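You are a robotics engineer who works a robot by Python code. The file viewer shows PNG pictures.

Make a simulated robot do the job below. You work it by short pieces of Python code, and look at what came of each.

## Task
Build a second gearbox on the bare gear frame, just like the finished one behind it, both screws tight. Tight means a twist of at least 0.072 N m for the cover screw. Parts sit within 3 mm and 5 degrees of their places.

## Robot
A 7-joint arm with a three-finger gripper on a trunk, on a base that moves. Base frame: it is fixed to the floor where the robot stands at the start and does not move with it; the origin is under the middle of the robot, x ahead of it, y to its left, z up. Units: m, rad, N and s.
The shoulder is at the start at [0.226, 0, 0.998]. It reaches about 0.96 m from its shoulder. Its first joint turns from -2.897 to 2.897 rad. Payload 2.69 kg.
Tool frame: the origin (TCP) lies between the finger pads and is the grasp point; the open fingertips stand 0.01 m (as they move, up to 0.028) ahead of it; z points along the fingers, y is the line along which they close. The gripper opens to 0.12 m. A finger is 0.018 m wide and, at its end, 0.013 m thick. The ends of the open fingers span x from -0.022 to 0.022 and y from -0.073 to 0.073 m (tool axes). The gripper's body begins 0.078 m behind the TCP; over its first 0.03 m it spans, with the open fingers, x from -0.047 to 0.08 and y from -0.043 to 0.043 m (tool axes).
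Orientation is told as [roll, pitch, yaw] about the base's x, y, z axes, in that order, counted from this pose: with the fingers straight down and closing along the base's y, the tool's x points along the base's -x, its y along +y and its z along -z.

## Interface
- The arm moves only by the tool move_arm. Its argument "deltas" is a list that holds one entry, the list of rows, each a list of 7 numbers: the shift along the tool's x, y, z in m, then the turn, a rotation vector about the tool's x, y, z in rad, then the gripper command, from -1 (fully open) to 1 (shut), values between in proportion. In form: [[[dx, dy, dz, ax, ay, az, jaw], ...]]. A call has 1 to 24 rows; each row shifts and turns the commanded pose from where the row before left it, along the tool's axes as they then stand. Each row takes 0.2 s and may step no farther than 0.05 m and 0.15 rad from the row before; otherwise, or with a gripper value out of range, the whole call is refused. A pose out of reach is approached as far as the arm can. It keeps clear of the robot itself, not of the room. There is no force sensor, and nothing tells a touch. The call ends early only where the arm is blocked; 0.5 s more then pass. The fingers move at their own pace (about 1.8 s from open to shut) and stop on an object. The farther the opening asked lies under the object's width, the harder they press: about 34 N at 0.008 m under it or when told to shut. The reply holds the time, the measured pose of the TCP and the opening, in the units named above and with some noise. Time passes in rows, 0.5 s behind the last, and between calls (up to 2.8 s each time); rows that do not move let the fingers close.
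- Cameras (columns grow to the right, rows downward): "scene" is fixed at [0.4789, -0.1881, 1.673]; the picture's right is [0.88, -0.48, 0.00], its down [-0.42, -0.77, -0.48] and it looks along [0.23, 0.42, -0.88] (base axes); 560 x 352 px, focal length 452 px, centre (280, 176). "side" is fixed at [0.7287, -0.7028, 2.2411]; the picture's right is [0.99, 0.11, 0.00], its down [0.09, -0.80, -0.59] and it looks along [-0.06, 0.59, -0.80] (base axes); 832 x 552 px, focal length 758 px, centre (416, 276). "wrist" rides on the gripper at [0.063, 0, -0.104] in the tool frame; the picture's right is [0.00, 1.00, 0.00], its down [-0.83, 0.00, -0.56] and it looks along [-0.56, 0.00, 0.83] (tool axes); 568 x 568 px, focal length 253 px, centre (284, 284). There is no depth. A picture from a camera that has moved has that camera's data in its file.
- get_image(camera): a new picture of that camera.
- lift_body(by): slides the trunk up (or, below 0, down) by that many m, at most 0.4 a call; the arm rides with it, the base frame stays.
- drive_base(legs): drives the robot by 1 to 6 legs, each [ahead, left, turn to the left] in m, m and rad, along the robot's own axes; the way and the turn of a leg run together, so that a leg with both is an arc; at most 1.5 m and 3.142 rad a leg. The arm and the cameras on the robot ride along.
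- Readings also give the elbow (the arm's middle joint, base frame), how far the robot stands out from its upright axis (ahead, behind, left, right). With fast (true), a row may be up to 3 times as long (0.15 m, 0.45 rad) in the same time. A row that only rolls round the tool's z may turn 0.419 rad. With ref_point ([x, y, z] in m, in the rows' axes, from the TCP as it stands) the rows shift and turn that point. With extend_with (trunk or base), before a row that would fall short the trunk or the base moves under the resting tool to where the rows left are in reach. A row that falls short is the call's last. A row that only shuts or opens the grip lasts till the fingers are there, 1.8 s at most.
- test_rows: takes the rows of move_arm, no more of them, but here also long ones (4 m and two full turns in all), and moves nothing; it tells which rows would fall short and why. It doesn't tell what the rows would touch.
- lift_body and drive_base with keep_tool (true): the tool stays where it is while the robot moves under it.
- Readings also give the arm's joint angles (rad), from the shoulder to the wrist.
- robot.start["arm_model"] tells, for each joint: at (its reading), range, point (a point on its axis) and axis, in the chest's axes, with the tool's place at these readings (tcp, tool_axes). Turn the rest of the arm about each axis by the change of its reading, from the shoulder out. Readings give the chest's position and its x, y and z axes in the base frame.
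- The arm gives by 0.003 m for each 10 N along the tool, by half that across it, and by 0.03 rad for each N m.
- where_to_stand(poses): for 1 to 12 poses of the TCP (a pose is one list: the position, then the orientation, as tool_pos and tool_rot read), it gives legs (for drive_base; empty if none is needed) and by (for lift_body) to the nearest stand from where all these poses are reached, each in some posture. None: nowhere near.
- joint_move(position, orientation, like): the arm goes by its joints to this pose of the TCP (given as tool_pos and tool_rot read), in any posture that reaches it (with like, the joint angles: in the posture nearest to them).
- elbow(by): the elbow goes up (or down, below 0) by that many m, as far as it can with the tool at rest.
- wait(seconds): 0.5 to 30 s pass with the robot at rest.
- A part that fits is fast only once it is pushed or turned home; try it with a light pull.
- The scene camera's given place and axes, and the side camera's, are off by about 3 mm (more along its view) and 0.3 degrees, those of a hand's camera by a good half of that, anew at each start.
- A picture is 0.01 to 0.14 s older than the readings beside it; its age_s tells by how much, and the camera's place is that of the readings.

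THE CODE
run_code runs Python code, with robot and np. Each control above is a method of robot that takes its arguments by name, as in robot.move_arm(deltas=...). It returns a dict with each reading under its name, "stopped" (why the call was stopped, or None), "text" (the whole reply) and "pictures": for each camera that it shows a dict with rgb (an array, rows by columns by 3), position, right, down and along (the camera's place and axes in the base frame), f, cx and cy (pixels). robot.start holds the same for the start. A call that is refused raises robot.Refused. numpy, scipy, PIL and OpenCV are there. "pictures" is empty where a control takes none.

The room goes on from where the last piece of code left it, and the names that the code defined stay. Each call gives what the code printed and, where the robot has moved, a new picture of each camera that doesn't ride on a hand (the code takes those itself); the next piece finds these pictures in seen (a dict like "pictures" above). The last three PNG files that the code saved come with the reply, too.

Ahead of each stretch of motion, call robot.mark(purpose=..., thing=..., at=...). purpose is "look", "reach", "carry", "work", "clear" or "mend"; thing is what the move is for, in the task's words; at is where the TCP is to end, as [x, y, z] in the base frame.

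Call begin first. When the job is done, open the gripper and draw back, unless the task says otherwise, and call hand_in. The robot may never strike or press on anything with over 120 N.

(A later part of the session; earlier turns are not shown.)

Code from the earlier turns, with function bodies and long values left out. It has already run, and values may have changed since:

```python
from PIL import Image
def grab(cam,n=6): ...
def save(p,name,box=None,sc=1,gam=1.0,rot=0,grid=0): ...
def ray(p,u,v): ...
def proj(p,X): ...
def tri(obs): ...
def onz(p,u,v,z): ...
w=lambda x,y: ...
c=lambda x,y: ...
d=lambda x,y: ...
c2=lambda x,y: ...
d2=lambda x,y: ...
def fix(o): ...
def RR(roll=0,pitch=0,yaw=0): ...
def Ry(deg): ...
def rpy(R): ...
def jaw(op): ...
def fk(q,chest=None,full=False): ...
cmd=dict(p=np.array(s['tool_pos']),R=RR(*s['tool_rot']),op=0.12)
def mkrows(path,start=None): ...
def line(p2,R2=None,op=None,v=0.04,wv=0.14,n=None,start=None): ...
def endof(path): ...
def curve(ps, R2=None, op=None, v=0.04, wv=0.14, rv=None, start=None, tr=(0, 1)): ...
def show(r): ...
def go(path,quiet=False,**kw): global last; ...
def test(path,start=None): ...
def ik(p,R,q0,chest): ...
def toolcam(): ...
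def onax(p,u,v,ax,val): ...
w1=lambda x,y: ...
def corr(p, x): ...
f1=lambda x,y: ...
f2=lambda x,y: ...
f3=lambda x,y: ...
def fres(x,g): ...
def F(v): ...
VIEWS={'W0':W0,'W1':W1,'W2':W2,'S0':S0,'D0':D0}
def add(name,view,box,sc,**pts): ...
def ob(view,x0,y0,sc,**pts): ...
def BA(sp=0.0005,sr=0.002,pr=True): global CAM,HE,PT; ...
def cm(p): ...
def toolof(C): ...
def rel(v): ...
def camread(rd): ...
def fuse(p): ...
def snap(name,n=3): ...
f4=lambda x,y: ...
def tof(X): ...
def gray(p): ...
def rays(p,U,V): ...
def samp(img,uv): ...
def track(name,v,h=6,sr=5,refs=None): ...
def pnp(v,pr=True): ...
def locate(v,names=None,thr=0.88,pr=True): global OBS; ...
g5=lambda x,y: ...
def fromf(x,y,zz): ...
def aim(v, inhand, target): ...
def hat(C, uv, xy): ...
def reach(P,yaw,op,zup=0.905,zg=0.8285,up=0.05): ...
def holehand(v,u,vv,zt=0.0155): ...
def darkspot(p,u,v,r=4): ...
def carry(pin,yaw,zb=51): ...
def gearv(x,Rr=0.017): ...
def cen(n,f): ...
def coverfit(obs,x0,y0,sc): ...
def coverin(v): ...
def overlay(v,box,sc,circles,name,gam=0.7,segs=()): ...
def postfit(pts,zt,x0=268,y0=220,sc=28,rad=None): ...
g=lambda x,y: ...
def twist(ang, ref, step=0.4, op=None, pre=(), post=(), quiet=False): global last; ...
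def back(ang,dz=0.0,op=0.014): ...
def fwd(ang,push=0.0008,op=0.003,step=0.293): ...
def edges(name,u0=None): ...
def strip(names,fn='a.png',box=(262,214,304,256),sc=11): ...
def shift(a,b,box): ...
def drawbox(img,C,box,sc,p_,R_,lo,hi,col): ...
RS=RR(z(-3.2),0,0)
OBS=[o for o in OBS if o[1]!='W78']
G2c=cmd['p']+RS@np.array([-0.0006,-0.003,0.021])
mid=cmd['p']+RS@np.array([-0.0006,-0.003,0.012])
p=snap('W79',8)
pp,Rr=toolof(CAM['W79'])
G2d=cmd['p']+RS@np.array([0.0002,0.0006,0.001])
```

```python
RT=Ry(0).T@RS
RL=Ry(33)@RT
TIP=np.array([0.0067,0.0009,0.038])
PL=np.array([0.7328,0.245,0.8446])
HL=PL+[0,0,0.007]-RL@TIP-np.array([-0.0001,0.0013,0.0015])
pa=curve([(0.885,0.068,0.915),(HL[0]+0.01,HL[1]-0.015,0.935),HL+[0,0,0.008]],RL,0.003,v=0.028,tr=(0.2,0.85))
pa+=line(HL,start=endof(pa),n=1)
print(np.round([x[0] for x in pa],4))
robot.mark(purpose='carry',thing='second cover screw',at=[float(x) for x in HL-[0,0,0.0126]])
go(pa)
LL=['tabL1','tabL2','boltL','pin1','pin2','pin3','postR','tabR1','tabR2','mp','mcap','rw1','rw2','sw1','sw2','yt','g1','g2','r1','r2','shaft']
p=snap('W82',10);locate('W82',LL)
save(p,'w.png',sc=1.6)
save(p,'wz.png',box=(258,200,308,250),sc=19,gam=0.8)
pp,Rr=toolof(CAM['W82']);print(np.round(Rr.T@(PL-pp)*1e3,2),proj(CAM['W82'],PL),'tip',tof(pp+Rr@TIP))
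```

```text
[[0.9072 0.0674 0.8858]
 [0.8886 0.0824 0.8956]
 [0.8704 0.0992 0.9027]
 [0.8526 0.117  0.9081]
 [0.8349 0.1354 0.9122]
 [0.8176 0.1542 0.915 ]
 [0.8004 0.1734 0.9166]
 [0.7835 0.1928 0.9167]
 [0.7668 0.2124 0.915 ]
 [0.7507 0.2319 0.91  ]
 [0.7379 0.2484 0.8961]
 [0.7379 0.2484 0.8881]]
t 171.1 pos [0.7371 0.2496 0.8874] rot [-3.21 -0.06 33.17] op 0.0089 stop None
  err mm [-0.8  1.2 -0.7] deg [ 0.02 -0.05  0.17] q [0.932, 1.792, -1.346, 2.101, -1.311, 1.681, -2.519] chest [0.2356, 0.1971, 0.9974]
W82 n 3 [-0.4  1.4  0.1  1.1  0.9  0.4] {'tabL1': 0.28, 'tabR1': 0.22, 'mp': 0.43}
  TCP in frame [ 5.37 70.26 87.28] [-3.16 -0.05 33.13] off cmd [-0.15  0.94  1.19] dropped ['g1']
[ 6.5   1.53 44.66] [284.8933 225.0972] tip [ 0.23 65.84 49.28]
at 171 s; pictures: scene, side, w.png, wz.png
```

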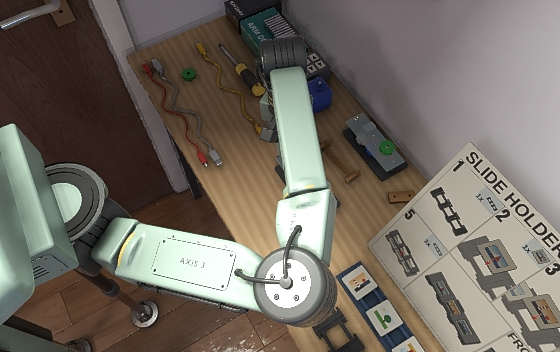

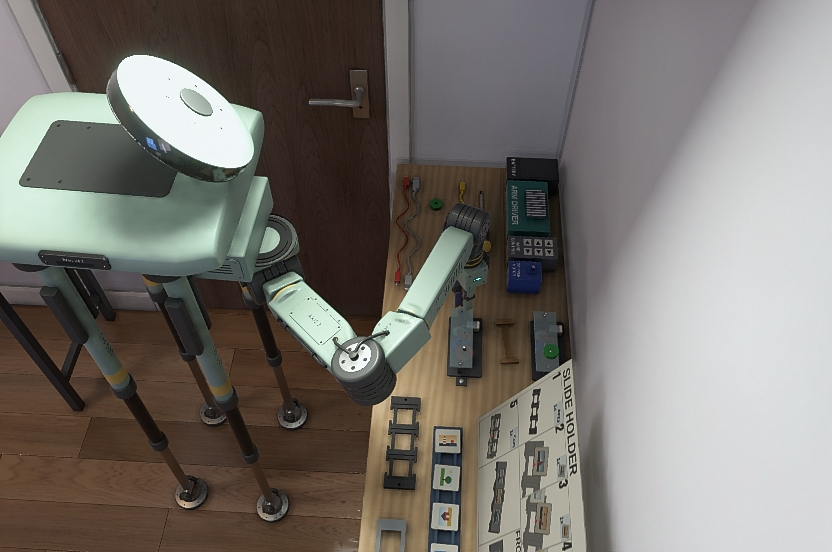

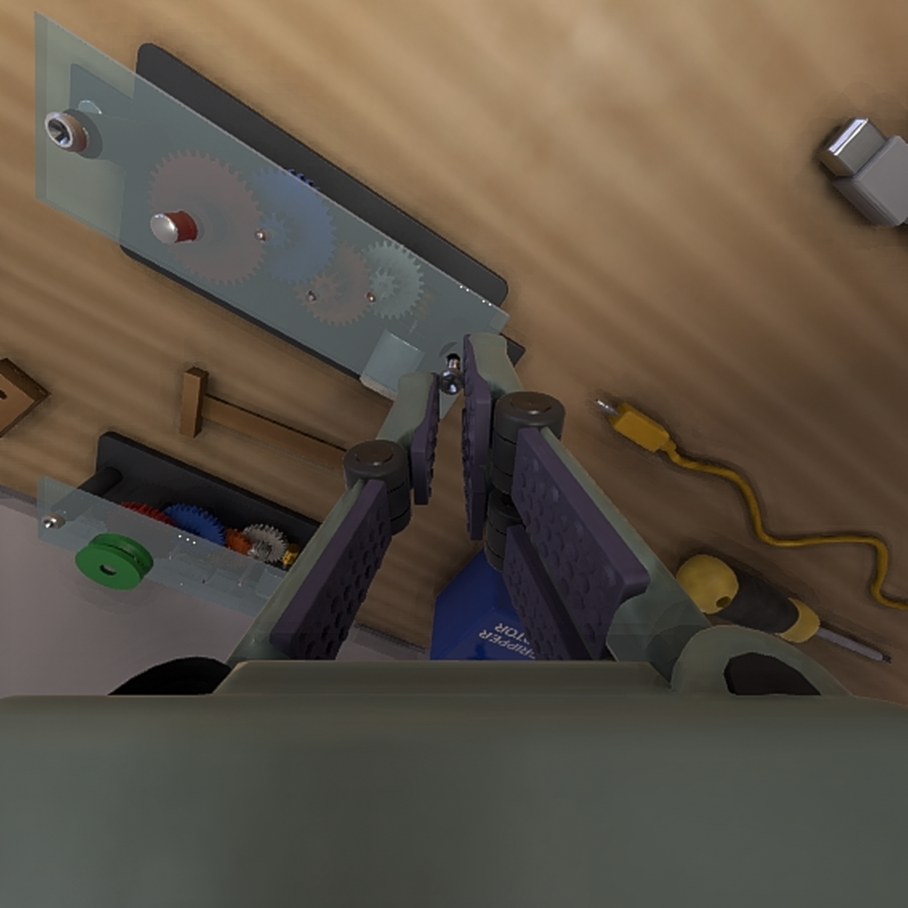

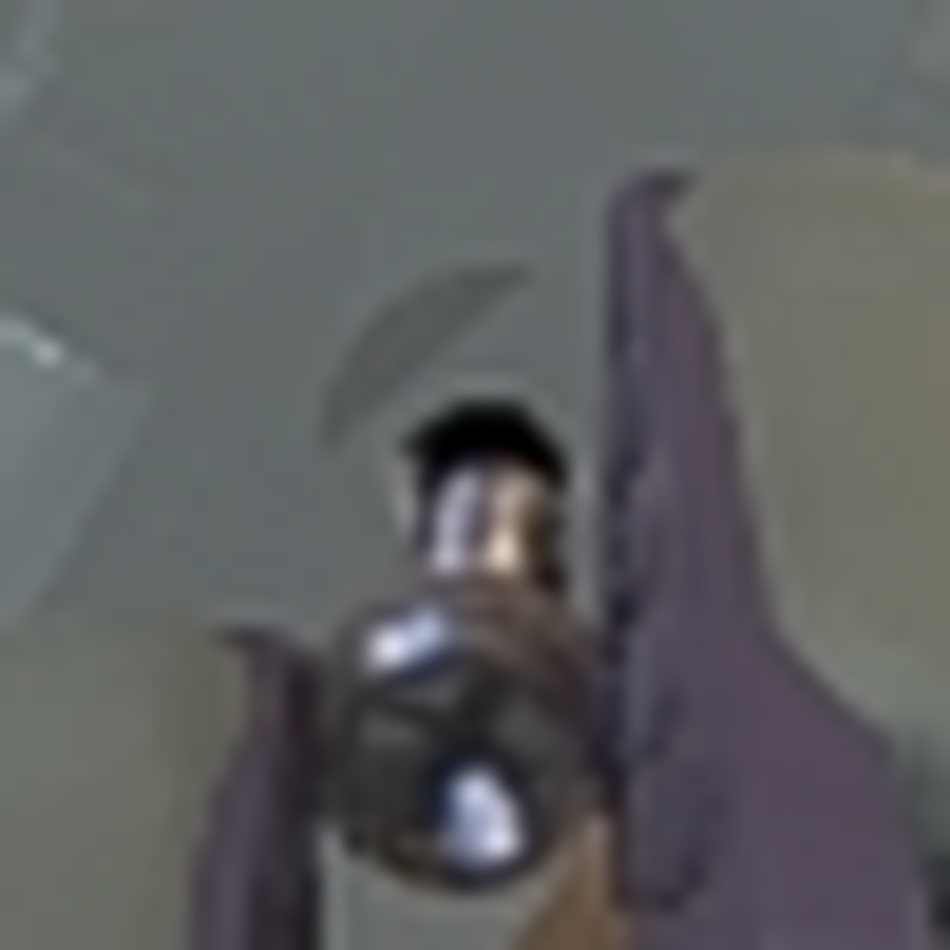

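```python
Rf=Ry(33)
t1=cmd['p']+Rf@np.array([-0.0007,-0.0003,0.0050])
go(line(t1,n=2))
p=snap('W83',12);locate('W83',LL)
save(p,'wz.png',box=(262,206,304,248),sc=22,gam=0.8)
def enh(name,fn,box,sc,lo,hi):
    a=VIEWS[name]['rgb'];a=np.clip((a-lo)/(hi-lo),0,1)*255
    save({'rgb':a},fn,box=box,sc=sc)
enh('W82','a.png',(262,206,304,248),22,20,130)
enh('W83','b.png',(262,206,304,248),22,20,130)
pp,Rr=toolof(CAM['W83']);print(np.round(Rr.T@(PL-pp)*1e3,2),proj(CAM['W83'],PL),'tip',tof(pp+Rr@TIP))
```

```text
t 171.7 pos [0.7384 0.249  0.8827] rot [-3.27 -0.06 33.12] op 0.0089 stop None
  err mm [-0.2  0.5 -0.4] deg [-0.02 -0.08  0.12] q [0.934, 1.785, -1.354, 2.105, -1.319, 1.674, -2.517] chest [0.2357, 0.1971, 0.9974]
W83 n 3 [ 0.2  1.3 -0.4  1.5  1.5  0.4] {'tabL1': 0.54, 'tabR1': 0.23, 'mp': 0.53}
  TCP in frame [ 5.57 70.2  82.63] [-3.11 -0.06 33.08] off cmd [-0.7   0.76  1.54] dropped ['g2']
[ 6.64  1.39 40.01] [284.675  227.7122] tip [ 0.42 65.81 44.63]
at 172 s; pictures: scene, side, wz.png, a.png, b.png
```

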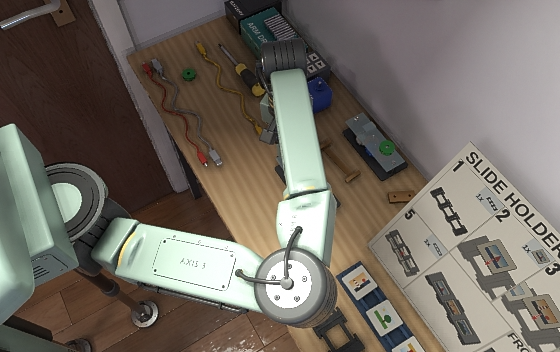

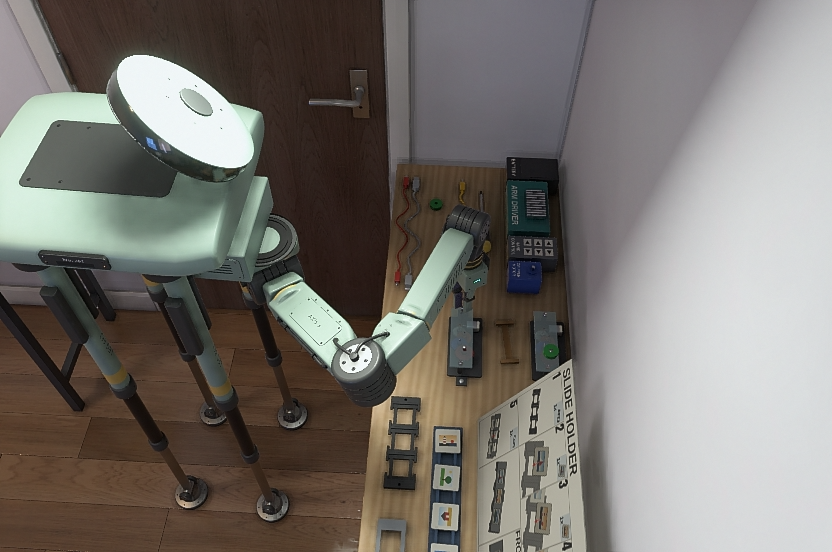

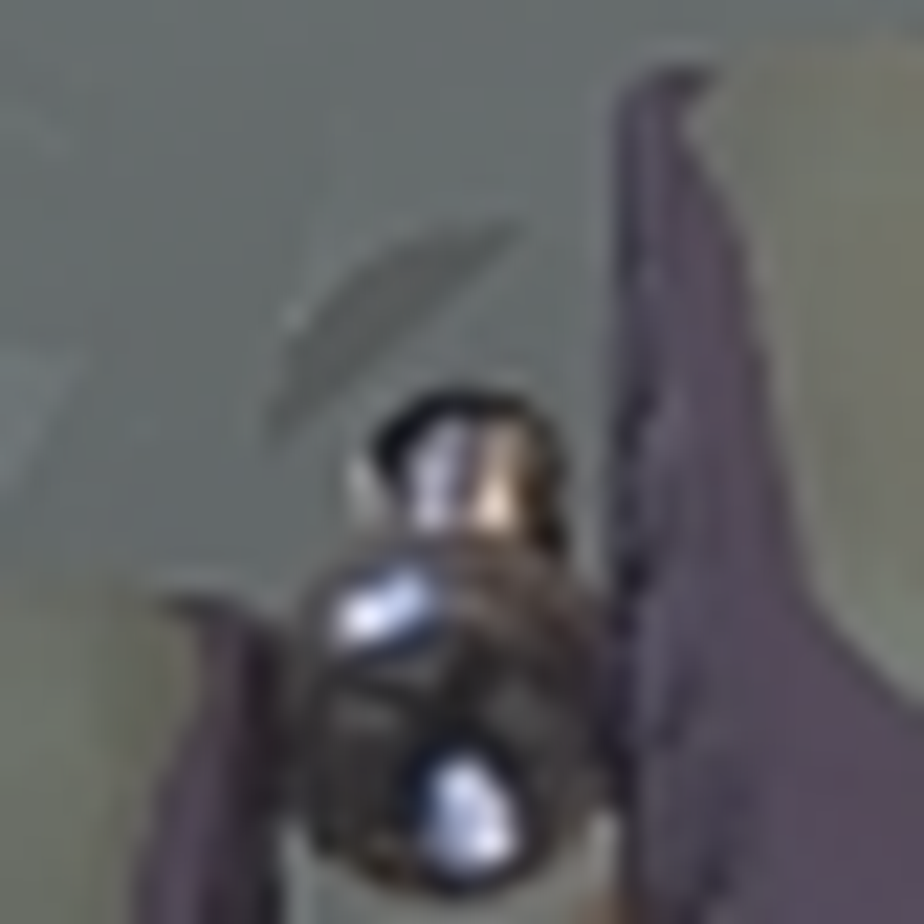

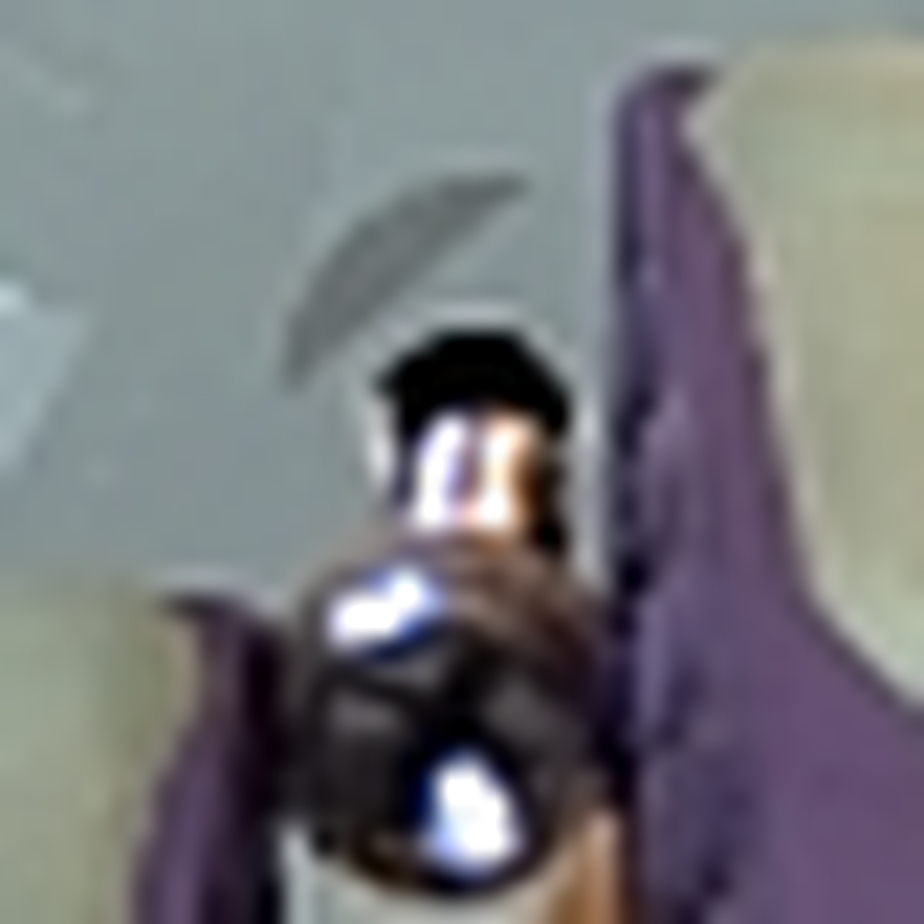

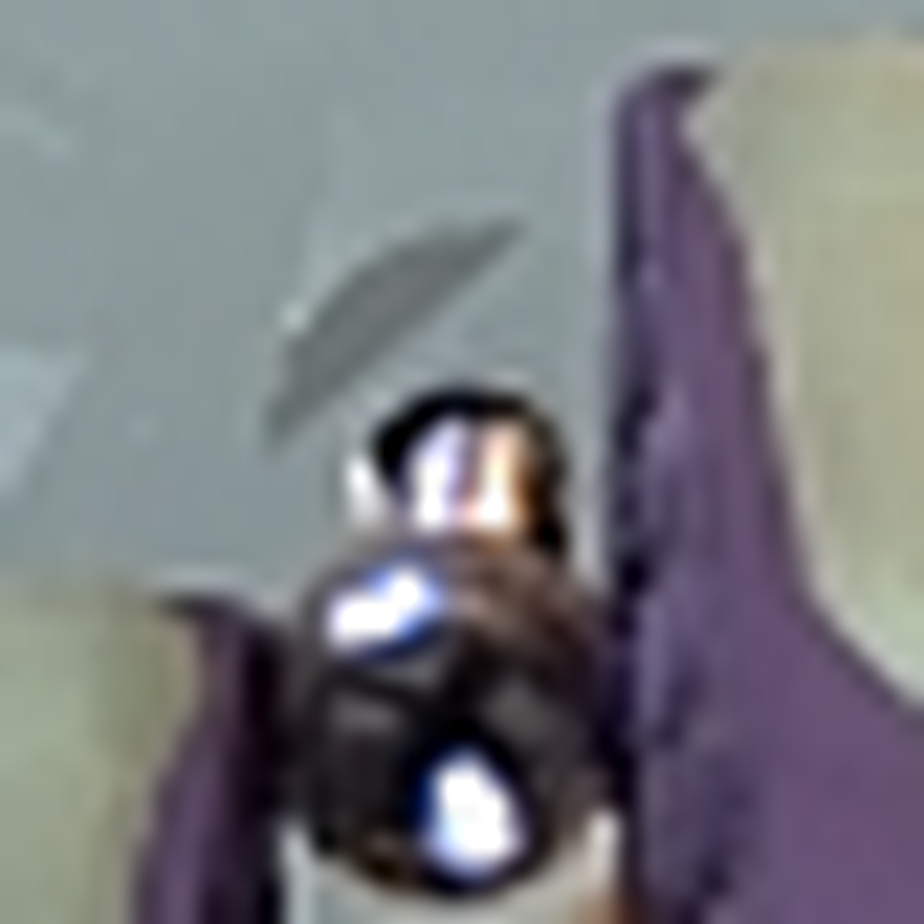

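```python
t2=cmd['p']+Rf@np.array([-0.0003,-0.0008,0.0013])
go(line(t2,n=1))
p=snap('W84',12);locate('W84',LL)
enh('W84','b.png',(262,206,304,248),22,20,130)
pp,Rr=toolof(CAM['W84']);print(np.round(Rr.T@(PL-pp)*1e3,2),proj(CAM['W84'],PL),'tip',tof(pp+Rr@TIP))
```

```text
t 172.1 pos [0.738  0.2487 0.8827] rot [-3.15  0.11 33.23] op 0.0089 stop None
  err mm [-1.3  0.7  0.9] deg [-0.02  0.12  0.23] q [0.934, 1.784, -1.358, 2.103, -1.321, 1.674, -2.519] chest [0.2356, 0.1971, 0.9974]
W84 n 3 [0.2 1.1 0.5 0.4 1.6 0.8] {'tabL1': 0.34, 'tabR1': 0.2, 'mp': 0.63}
  TCP in frame [ 6.01 69.85 81.92] [-3.04 -0.   33.13] off cmd [-0.93  0.94  2.13] dropped ['g2']
[ 6.81  1.83 39.28] [285.4227 227.8978] tip [ 0.81 65.49 43.93]
at 172 s; pictures: scene, side, b.png
```

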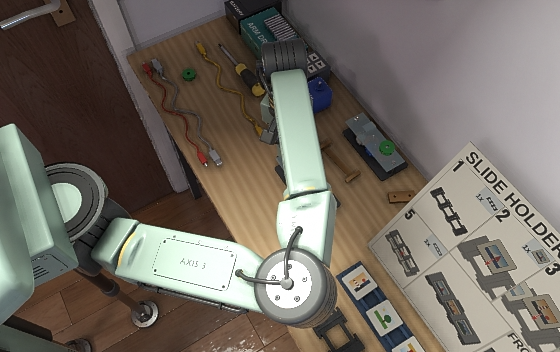

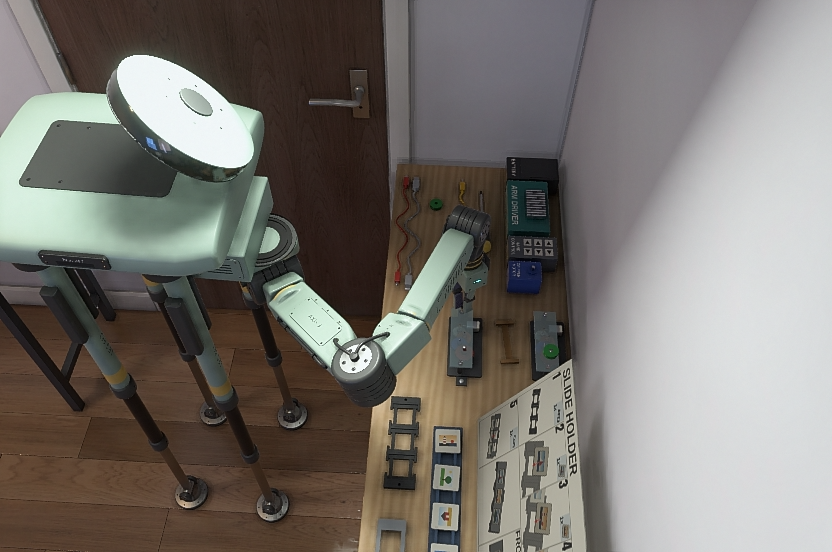

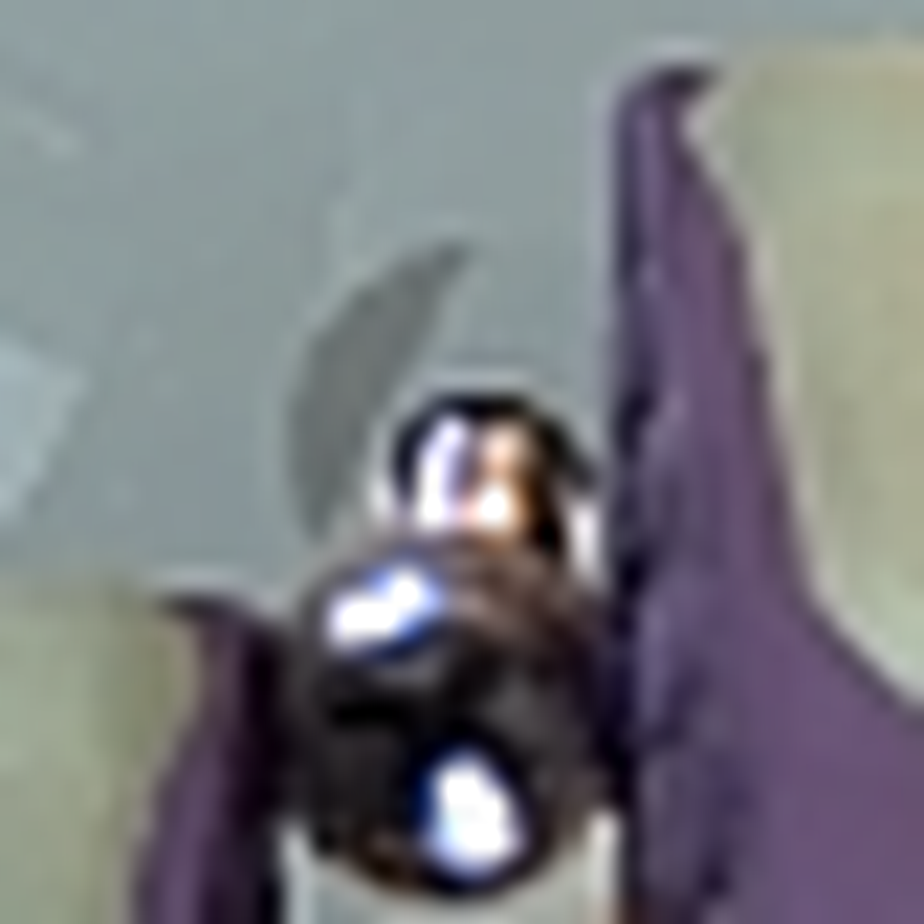

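```python
t3=cmd['p']+[0,0,-0.0038]
go(line(t3,n=2))
p=snap('W85',12);locate('W85',LL)
enh('W85','b.png',(262,206,304,248),22,20,130)
pp,Rr=toolof(CAM['W85']);print(np.round(Rr.T@(PL-pp)*1e3,2),proj(CAM['W85'],PL),'tip',tof(pp+Rr@TIP))
```

```text
t 172.6 pos [0.7381 0.2487 0.8826] rot [-3.15 -0.06 33.06] op 0.0089 stop None
  err mm [-1.2  0.7  4.6] deg [ 0.07 -0.02  0.06] q [0.934, 1.784, -1.36, 2.105, -1.325, 1.672, -2.519] chest [0.2352, 0.197, 0.9977]
W85 n 3 [-0.3  1.   0.3  0.9  1.3  0.1] {'tabL1': 0.33, 'tabR1': 0.23, 'mp': 0.57}
  TCP in frame [ 6.08 69.79 81.91] [-3.1  -0.11 33.05] off cmd [-0.85  0.88  5.92] dropped ['g2']
[ 6.92  1.95 39.25] [285.6325 227.748 ] tip [ 0.96 65.43 43.9 ]
at 173 s; pictures: scene, side, b.png
```

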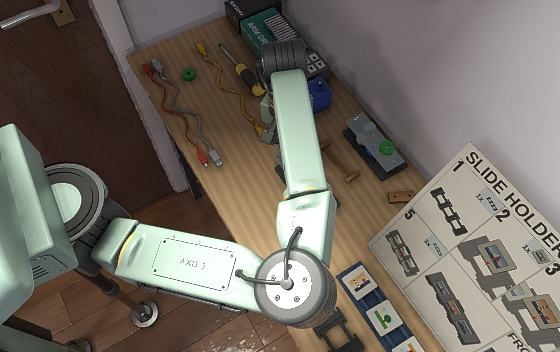

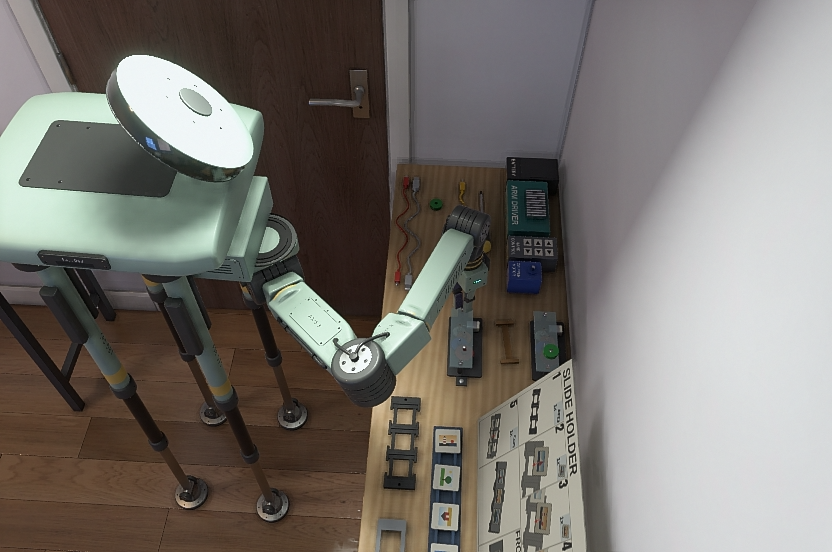

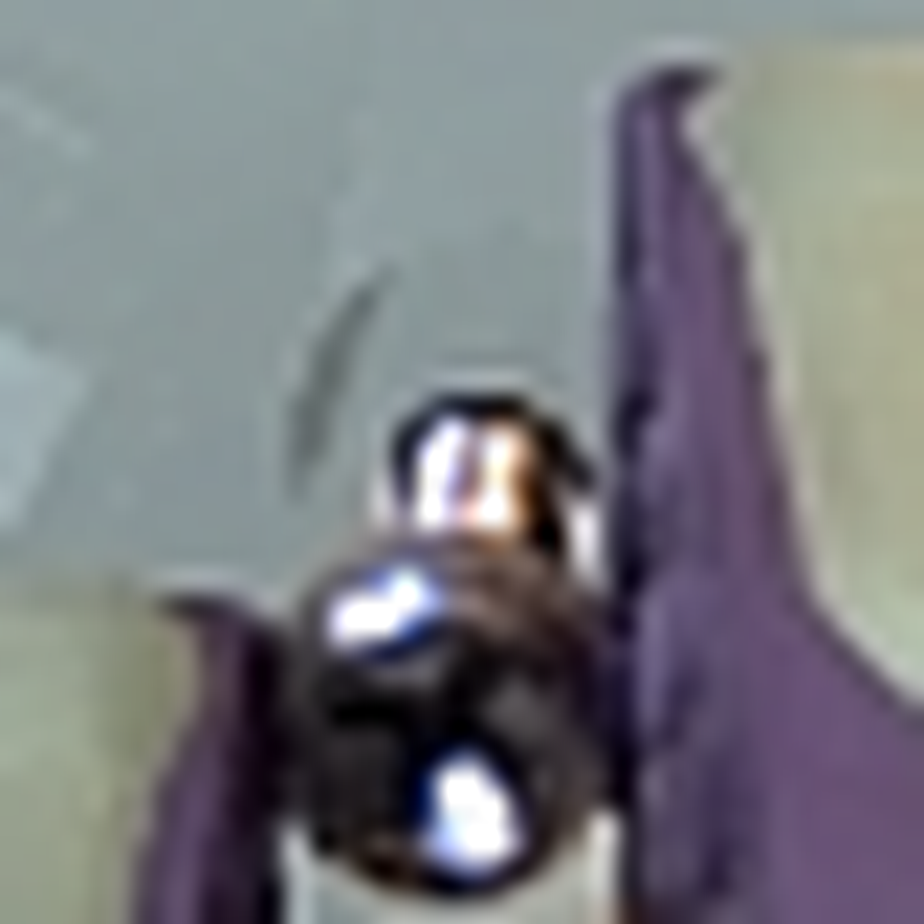

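```python
def enh2(name,box,sc,lo,hi,mode=Image.BICUBIC):
    a=VIEWS[name]['rgb'];a=np.clip((a-lo)/(hi-lo),0,1)*255
    im=Image.fromarray(a.astype(np.uint8)).crop(box);return im.resize((im.width*sc,im.height*sc),mode)
bx=(274,216,294,236)
W=Image.new('RGB',(1440,960))
for i,n_ in enumerate(['W81','W82','W83','W84','W85','W79']):
    W.paste(enh2(n_,bx,24,0,150,Image.NEAREST),((i%3)*480,(i//3)*480))
W.save('a.png')
np.set_printoptions(linewidth=200)
for n_ in ['W81','W82','W85']:
    print(n_);print(np.round(VIEWS[n_]['rgb'].mean(2)[219:232,276:292]).astype(int))
```

```text
W81
[[ 20  19  17  16  18  56  62  58  54  53  54  53  54  52  53  54]
 [ 19  19  17  18  16  35  59  56  51  51  51  49  52  52  54  48]
 [ 23  18  18  19  24  27  55  52  50  50  47  46  54  51  52  42]
 [ 34  37  31  33  33  30  51  50  49  51  48  48  53  50  51  38]
 [ 29  31  29  30  31  39  49  48  48  48  48  47  47  46  45  35]
 [ 27  28  25  25  34  54  52  63  57  47  47  47  46  48  34  33]
 [ 47  33  36  40  49  91  73 102  74  47  44  47  46  46  37  56]
 [ 53  52  46  45  46  77  39  50  36  45  40  38  47  44  42  55]
 [ 48  47  42  45  82 127  85 127  86  72  66  42  43  45  53  53]
 [ 49  46  39  52 126  86  77 107  72  53  36  29  36  44  40  50]
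 [ 48  43  42  64 133  84 110 106  75  62  35  37  32  40  38  49]
 [ 46  45  73  87  88  72  75  68  66  67  53  56  31  38  52  42]
 [ 62  86  89  85  78  74  74  68  65  68  61  61  28  33  35  37]]
W82
[[ 67  67  67  68  78  82  82  83  81  81  82  82  84  78  55  61]
 [ 67  66  68  81  85  88  90  91  90  86  83  80  84  80  57  56]
 [ 68  71  84  85  86  55  25  22  23  41  85  82  84  75  56  53]
 [ 74  83  86  76  31   7   0   0   0   5  44  85  87  74  54  48]
 [ 82  83  85  43  10   1   1   2   1   0   7  51  87  74  50  45]
 [ 81  82  94  78  20  10  38  35  42  29   5  23  92  72  41  41]
 [ 81  81  91  91  24  66 128  81 107 108  52  31 102  72  35  64]
 [ 81  81  90 109  48 116 125  84 140 101  56  63  92  73  38  64]
 [ 81  81  82 100  55 146 111  73 127  74  35  45  88  65  50  62]
 [ 81  81  82  75  57 145  98  89 182  77  27  55  83  67  43  58]
 [ 82  82  81  73  88 162 114 117 175  88  30  46  85  66  41  57]
 [ 82  82  81  78  74  79  69  63  74  64  23  29  86  67  49  47]
 [ 82  77  76  74  76  68  69  65  60  66  57  46  91  66  32  40]]
W85
[[ 84  84  68  80  84  84  83  84  84  84  84  84  86  81  56  61]
 [ 86  72  71  84  83  83  84  84  84  84  83  83  85  76  57  57]
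 [ 76  68  78  84  83  83  84  85  85  83  83  84  85  76  56  52]
 [ 69  68  82  84  83  84  82  81  81  81  81  84  86  75  55  49]
 [ 67  71  85  84  85  84  86  88  88  86  83  81  86  75  51  47]
 [ 66  78  84  86  84  60  43  31  28  35  73  83  86  74  37  42]
 [ 67  82  85  86  46  59 120  77  85  72  36  48  88  72  36  63]
 [ 70  84  85  80  36 121 129  88 145 103  43  28  69  74  41  64]
 [ 80  84  84  87  48 153 116  76 129  78  40  38  38  69  52  63]
 [ 83  83  84 102  62 149 100  90 182  77  29  59  63  66  45  59]
 [ 83  83  84 101  84 156 111 118 176  89  29  52 114  70  41  49]
 [ 84  83  80  76  71  76  66  62  74  63  22  37 118  69  37  50]
 [ 83  76  73  72  75  66  67  63  59  64  55  45 102  68  31  42]]
at 173 s; pictures: a.png
```

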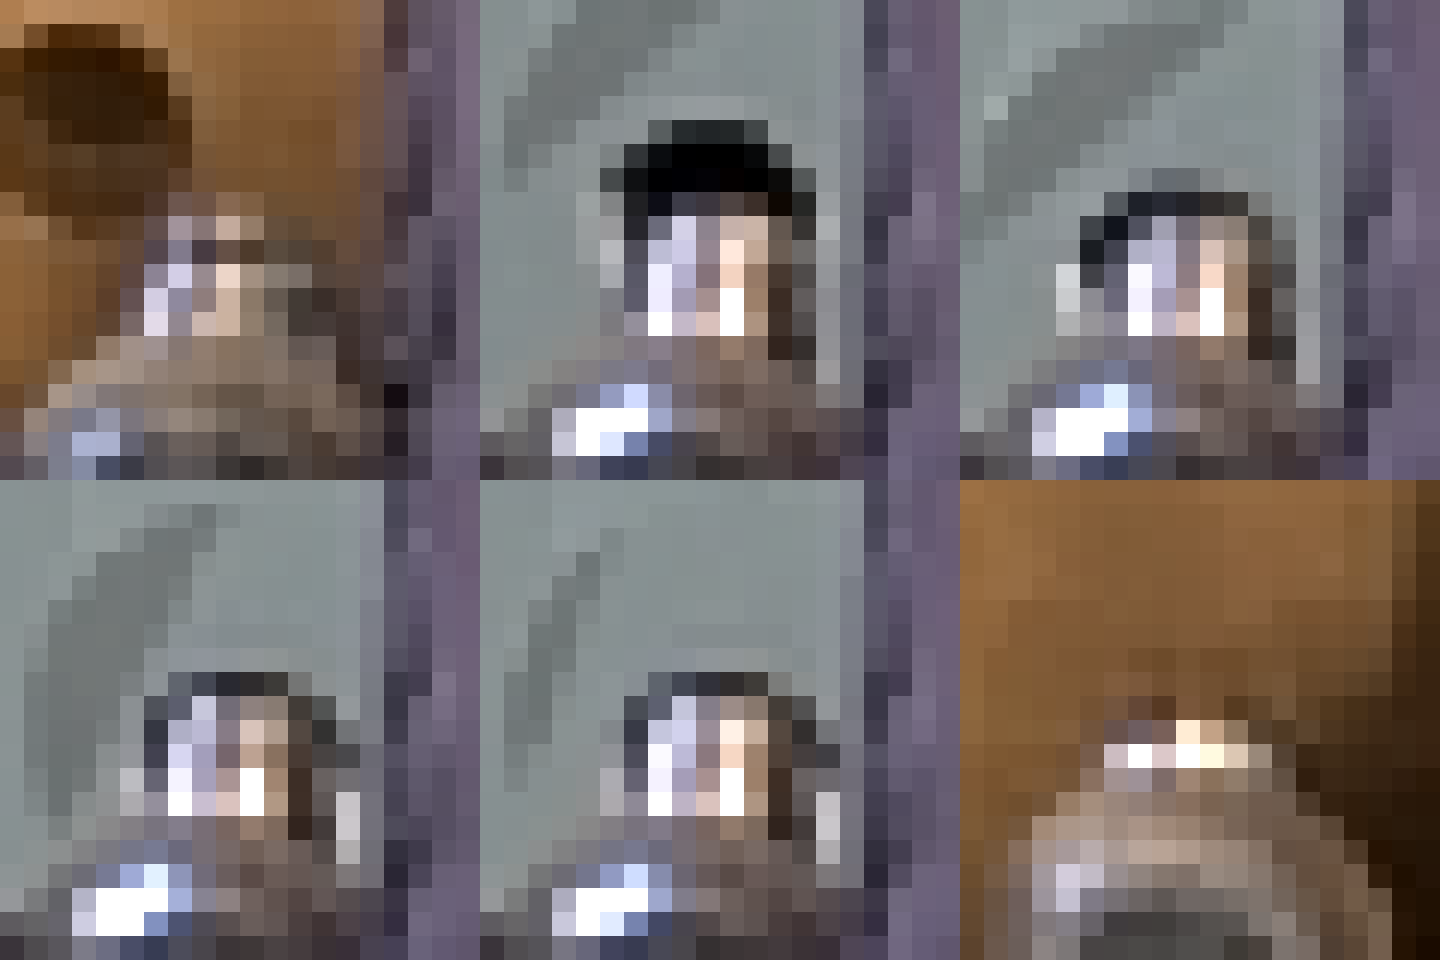

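```python
robot.mark(purpose='mend',thing='second cover screw',at=[float(x) for x in t2-[0,0,0.0056]])
t4=t2+Rf@np.array([-0.00035,0.0001,0])
go([(t4+[0,0,0.002],RL,0.003),(t4+[0,0,0.002],RL,0.003),(t4+[0,0,0.0008],RL,0.003),(t4+[0,0,-0.0005],RL,0.003)])
p=snap('W86',12);locate('W86',LL)
enh('W86','b.png',(262,206,304,248),22,20,130)
pp,Rr=toolof(CAM['W86']);print(np.round(Rr.T@(PL-pp)*1e3,2),proj(CAM['W86'],PL),'tip',tof(pp+Rr@TIP))
print(np.round(VIEWS['W86']['rgb'].mean(2)[219:232,276:292]).astype(int))
```

```text
t 173.7 pos [0.7383 0.2492 0.8826] rot [-3.15 -0.06 33.06] op 0.0089 stop None
  err mm [-1.2  0.9  1.3] deg [ 0.07 -0.02  0.06] q [0.932, 1.785, -1.358, 2.103, -1.323, 1.674, -2.517] chest [0.2354, 0.197, 0.9975]
W86 n 4 [-0.2  1.7  0.2  1.1  3.   0.8] {'tabL1': 0.16, 'tabR1': 0.3, 'mp': 0.44, 'g1': 3.09}
  TCP in frame [ 6.29 70.22 82.14] [-3.01 -0.06 33.08] off cmd [-0.9   1.04  2.85] dropped ['g2']
[ 7.28  1.64 39.5 ] [285.1098 226.993 ] tip [ 1.11 65.89 44.14]
[[ 87  68  67  81  82  82  83  83  83  82  82  82  85  79  54  60]
 [ 68  66  71  84  82  82  84  82  82  82  82  83  85  81  56  56]
 [ 68  67  82  84  82  83  86  80  81  84  84  83  84  75  55  51]
 [ 67  68  84  84  81  83  83  83  82  81  79  83  85  75  55  48]
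 [ 67  71  84  85  85  78  64  63  75  84  81  81  85  73  50  46]
 [ 67  81  87  85  54  22  35  21  29  39  68  82  87  73  38  41]
 [ 67  85  88  40  15  62 123  65  94  81  40  60  91  70  35  65]
 [ 69  85 101  24  43 119 127  86 145  99  51  39  93  73  40  66]
 [ 79  85 121  39  61 150 112  75 130  74  37  42  83  66  52  64]
 [ 82  83 112  84  65 147  98  89 182  76  24  48  83  68  44  58]
 [ 82  82  96  90  83 153 110 119 175  88  27  41  92  68  42  59]
 [ 83  82  77  71  67  74  64  60  72  61  23  28  92  67  50  48]
 [ 81  73  68  67  71  63  64  60  56  62  55  45  93  67  32  40]]
at 174 s; pictures: scene, side, b.png
```

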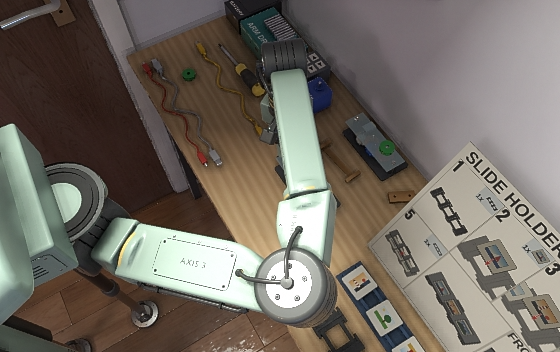

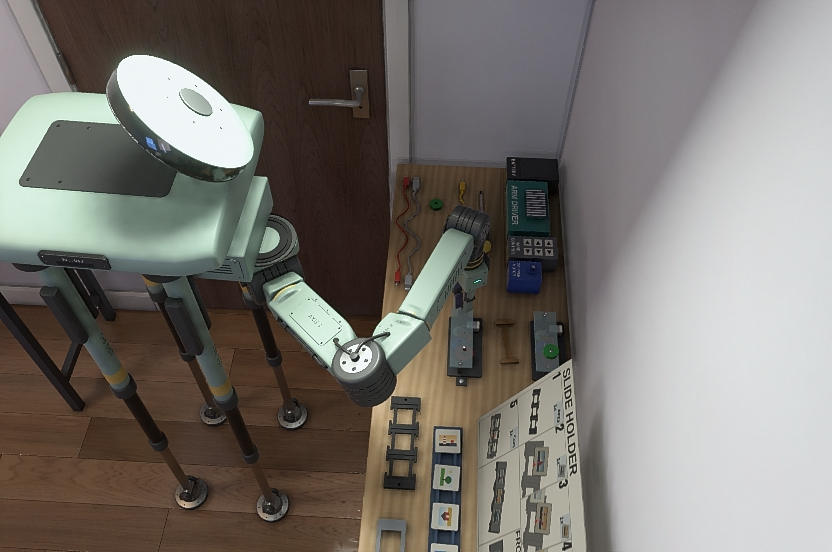

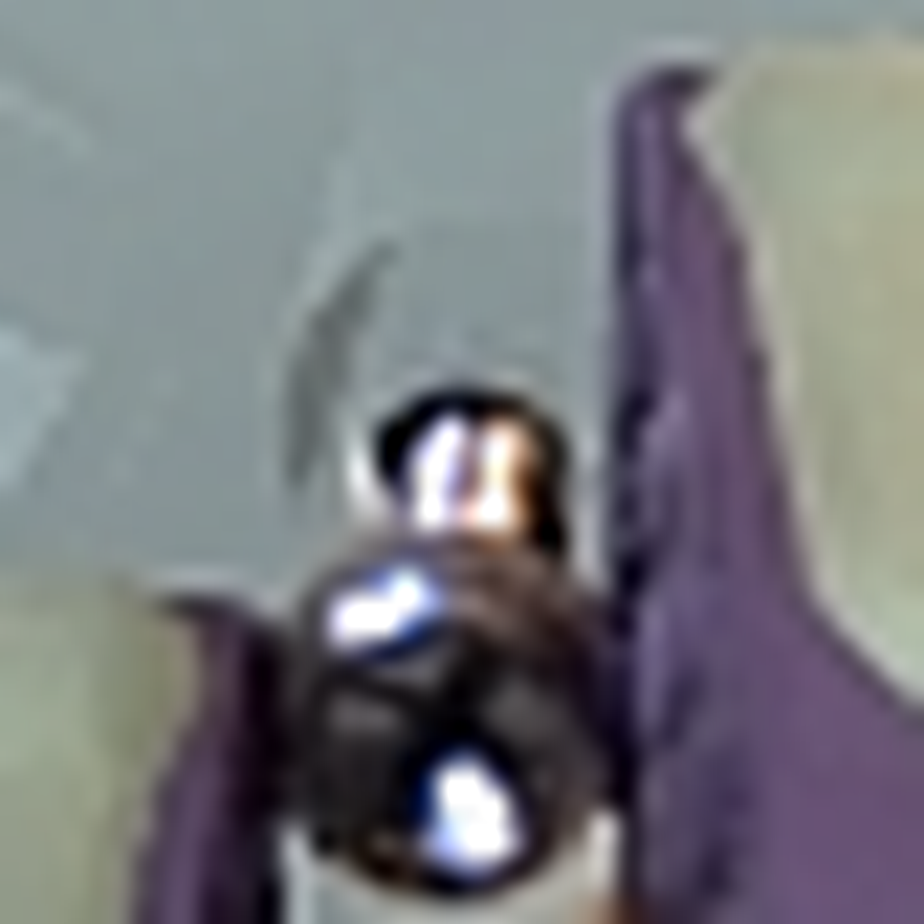

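```python
t5=cmd['p']+Rf@np.array([0,-0.0009,0])
go([(t5,RL,0.003)])
p=snap('W87',12);locate('W87',LL[:10])
enh('W87','b.png',(262,206,304,248),22,20,130)
print(np.round(VIEWS['W87']['rgb'].mean(2)[219:232,276:292]).astype(int))
```

```text
t 174.0 pos [0.7383 0.2492 0.8826] rot [-3.15  0.06 33.23] op 0.0089 stop None
  err mm [-1.7  1.7  1.3] deg [0.01 0.07 0.23] q [0.932, 1.784, -1.358, 2.103, -1.323, 1.674, -2.519] chest [0.2354, 0.1971, 0.9975]
W87 n 3 [0.  1.6 0.3 0.5 0.8 2.1] {'tabL1': 0.27, 'tabR1': 0.15, 'mp': 0.38}
  TCP in frame [ 6.38 70.28 82.01] [-3.04 -0.04 33.07] off cmd [-1.3   1.86  2.72] dropped []
[[ 86  67  66  79  81  81  82  82  82  81  81  81  84  78  54  60]
 [ 67  65  70  83  82  81  82  81  81  81  81  81  84  79  55  55]
 [ 66  66  80  82  81  82  85  79  80  82  83  81  83  74  55  51]
 [ 66  67  83  82  80  81  82  81  81  80  78  82  84  72  54  47]
 [ 66  70  83  83  84  77  63  61  74  81  80  80  84  72  49  45]
 [ 66  80  86  84  52  22  35  21  28  42  67  80  86  71  36  41]
 [ 65  83  87  39  14  61 122  65  90  95  43  59  90  69  34  65]
 [ 68  84  99  23  43 118 125  85 142  90  49  39  92  72  40  66]
 [ 77  84 119  38  60 148 111  73 128  73  36  42  82  66  52  66]
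 [ 81  81 111  83  65 145  96  88 179  74  23  48  82  68  43  60]
 [ 81  81  95  89  82 151 108 118 173  86  26  40  90  67  41  52]
 [ 82  81  75  70  66  72  63  59  70  61  22  28  91  67  46  49]
 [ 80  72  67  67  71  62  63  59  55  61  54  44  92  67  32  42]]
at 174 s; pictures: scene, side, b.png
```

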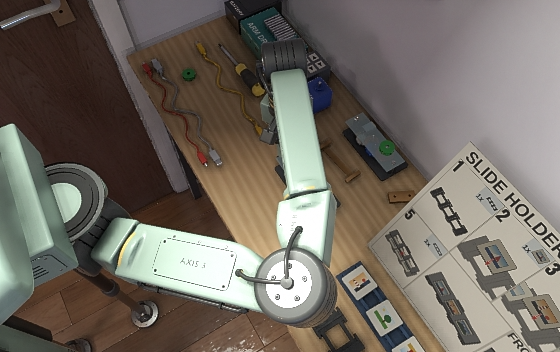

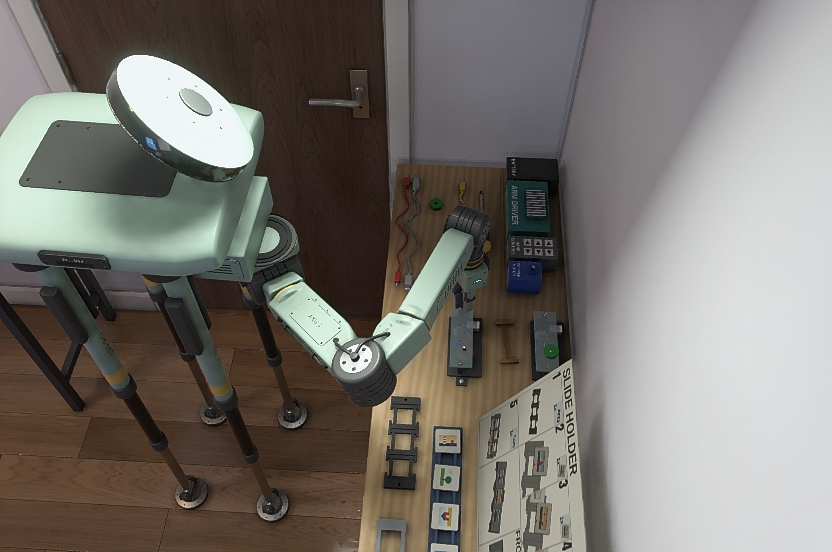

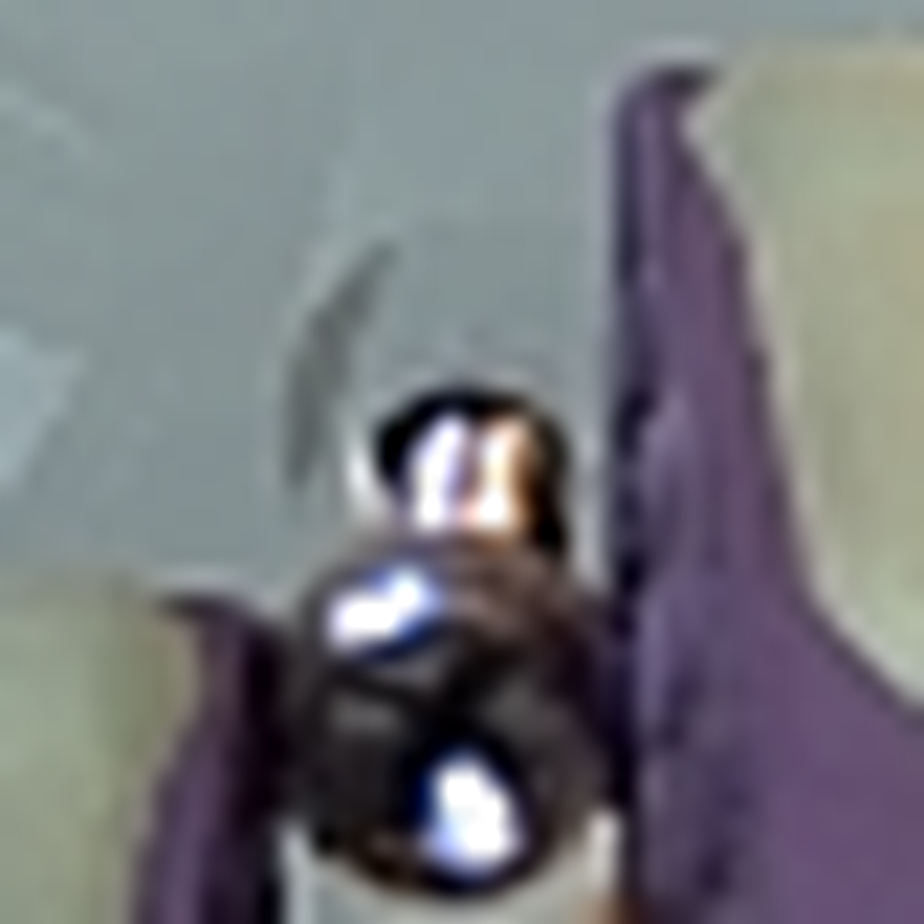

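```python
t6=cmd['p']+Rf@np.array([0,-0.0002,-0.0009])
go([(t6,RL,0.003)])
p=snap('W88',12);locate('W88',LL[:10])
enh('W88','b.png',(262,206,304,248),22,20,130)
print(np.round(VIEWS['W88']['rgb'].mean(2)[219:232,276:292]).astype(int))
```

```text
t 174.4 pos [0.7395 0.2484 0.8822] rot [-2.98  0.17 33.23] op 0.0089 stop None
  err mm [-0.6  1.1  0. ] deg [0.09 0.26 0.23] q [0.93, 1.784, -1.36, 2.098, -1.321, 1.676, -2.524] chest [0.2354, 0.1972, 0.9974]
W88 n 3 [ 0.2  1.8 -0.1  0.9  1.1  1.3] {'tabL1': 0.36, 'tabR1': 0.19, 'mp': 0.48}
  TCP in frame [ 6.96 70.06 81.86] [-2.91  0.12 33.14] off cmd [-0.83  1.84  1.67] dropped []
[[ 87  75  70  71  69  70  86  86  84  84  83  83  85  82  57  63]
 [ 80  69  69  69  71  83  86  84  83  83  84  84  85  83  58  59]
 [ 74  69  68  69  83  87  83  82  82  82  84  85  86  83  57  55]
 [ 70  68  69  80  86  86  86  88  86  84  82  82  87  77  55  50]
 [ 67  68  76  87  88  88  52  33  36  70  84  84  87  75  52  47]
 [ 67  72  86  88  68  28  46  48  57  73  33  73  89  75  39  42]
 [ 72  85  86  79  23  43  98  34  42  83  43  33  86  72  35  64]
 [ 81  84  85  90  34  99 141  76 123 106  48  40  52  71  39  66]
 [ 83  83  86 117  45 123 102  70 144  89  38  42  66  73  53  65]
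 [ 84  83  85 122  63 157  98  85 201  98  34  40  86  69  48  59]
 [ 84  84  83  90  71 146 100 124 218  97  38  44 116  70  46  58]
 [ 84  85  81  73  70  74  64  63  83  53  29  31  87  66  51  48]
 [ 84  77  70  71  79  66  66  62  57  62  56  52  93  68  35  40]]
at 174 s; pictures: scene, side, b.png
```

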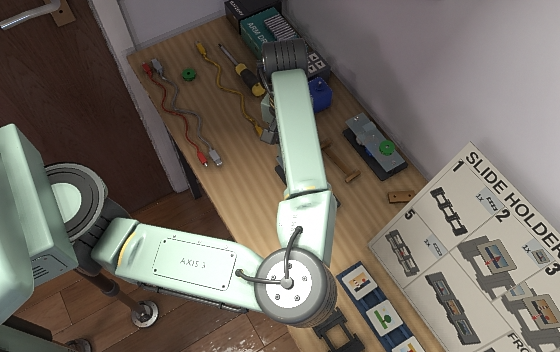

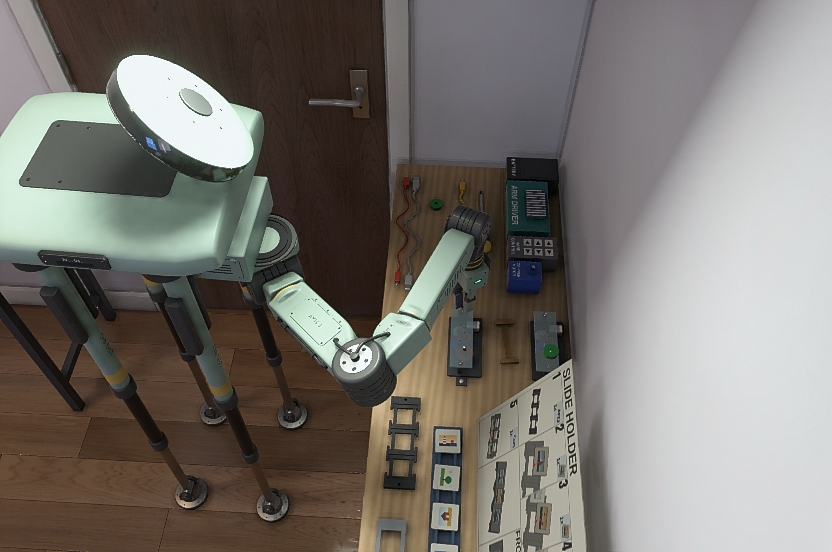

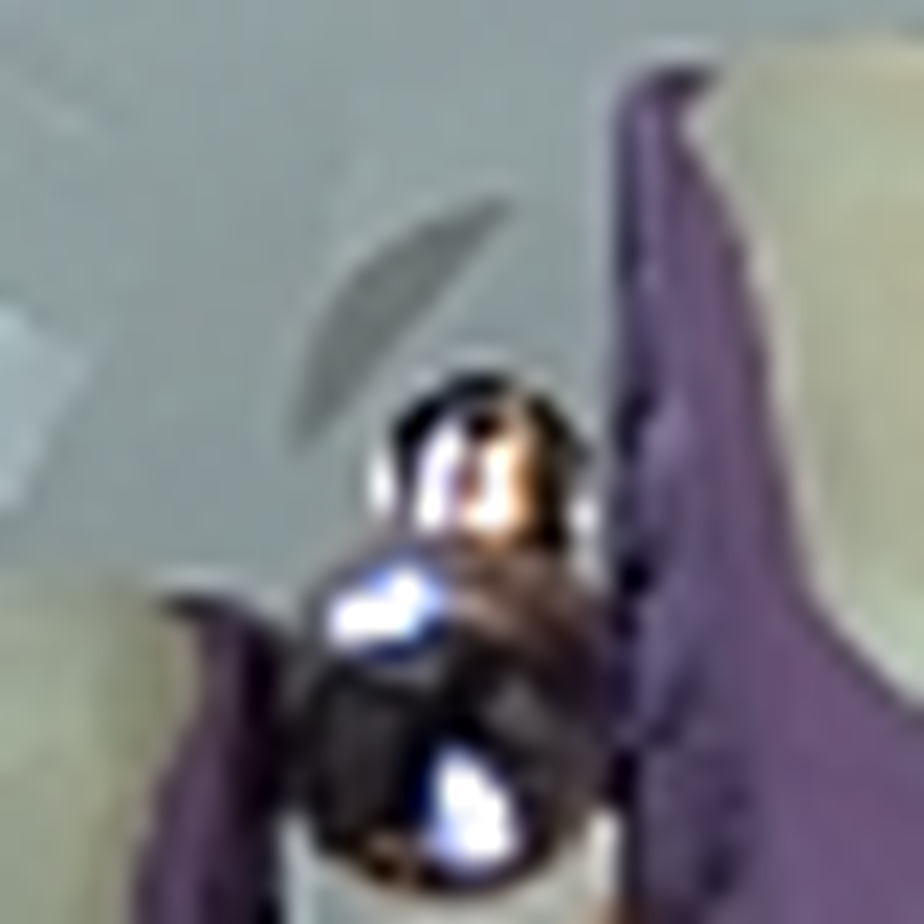

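```python
t7=cmd['p']+[0,0,-0.0022]
go(line(t7,n=2))
p=snap('W89',12);locate('W89',LL[:10])
enh('W89','b.png',(262,206,304,248),22,20,130)
print(np.round(VIEWS['W89']['rgb'].mean(2)[219:232,276:292]).astype(int))
```

```text
t 175.0 pos [0.7394 0.2484 0.8822] rot [-2.98  0.06 33.23] op 0.0089 stop None
  err mm [-0.7  1.1  2.2] deg [0.15 0.17 0.23] q [0.932, 1.782, -1.36, 2.1, -1.321, 1.674, -2.522] chest [0.2352, 0.1971, 0.9975]
W89 n 3 [ 0.   2.  -0.2  1.4  1.2  0.9] {'tabL1': 0.32, 'tabR1': 0.2, 'mp': 0.52}
  TCP in frame [ 6.9  69.97 81.87] [-2.88  0.06 33.12] off cmd [-0.88  1.75  3.88] dropped []
[[ 86  74  69  70  70  70  70  68  67  83  84  84  87  82  58  64]
 [ 84  69  70  70  70  70  70  72  75  85  84  84  86  78  59  59]
 [ 74  69  70  70  70  79  87  85  84  84  84  85  86  78  58  54]
 [ 69  70  69  70  81  86  87  87  86  84  83  81  88  77  58  51]
 [ 69  70  69  75  89  89  64  46  37  71  84  84  86  75  51  48]
 [ 68  70  70  88  77  30  43  44  55  72  33  73  89  78  35  42]
 [ 68  69  70  79  26  46 101  34  42  80  41  31  76  78  41  66]
 [ 67  67  68  74  34 107 143  77 124 108  47  43  52  77  46  68]
 [ 68  66  71 116  57 121 103  70 143  90  40  42  35  73  56  67]
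 [ 75  67  69 108  65 158 101  82 186  95  44  58  75  69  49  62]
 [ 79  67  66  79  71 147 102 126 219  98  41  54 118  73  45  51]
 [ 86  76  69  69  65  71  62  62  83  52  30  38  90  67  40  53]
 [ 83  66  63  65  75  63  63  61  57  62  56  46  94  70  33  45]]
at 175 s; pictures: scene, side, b.png
```

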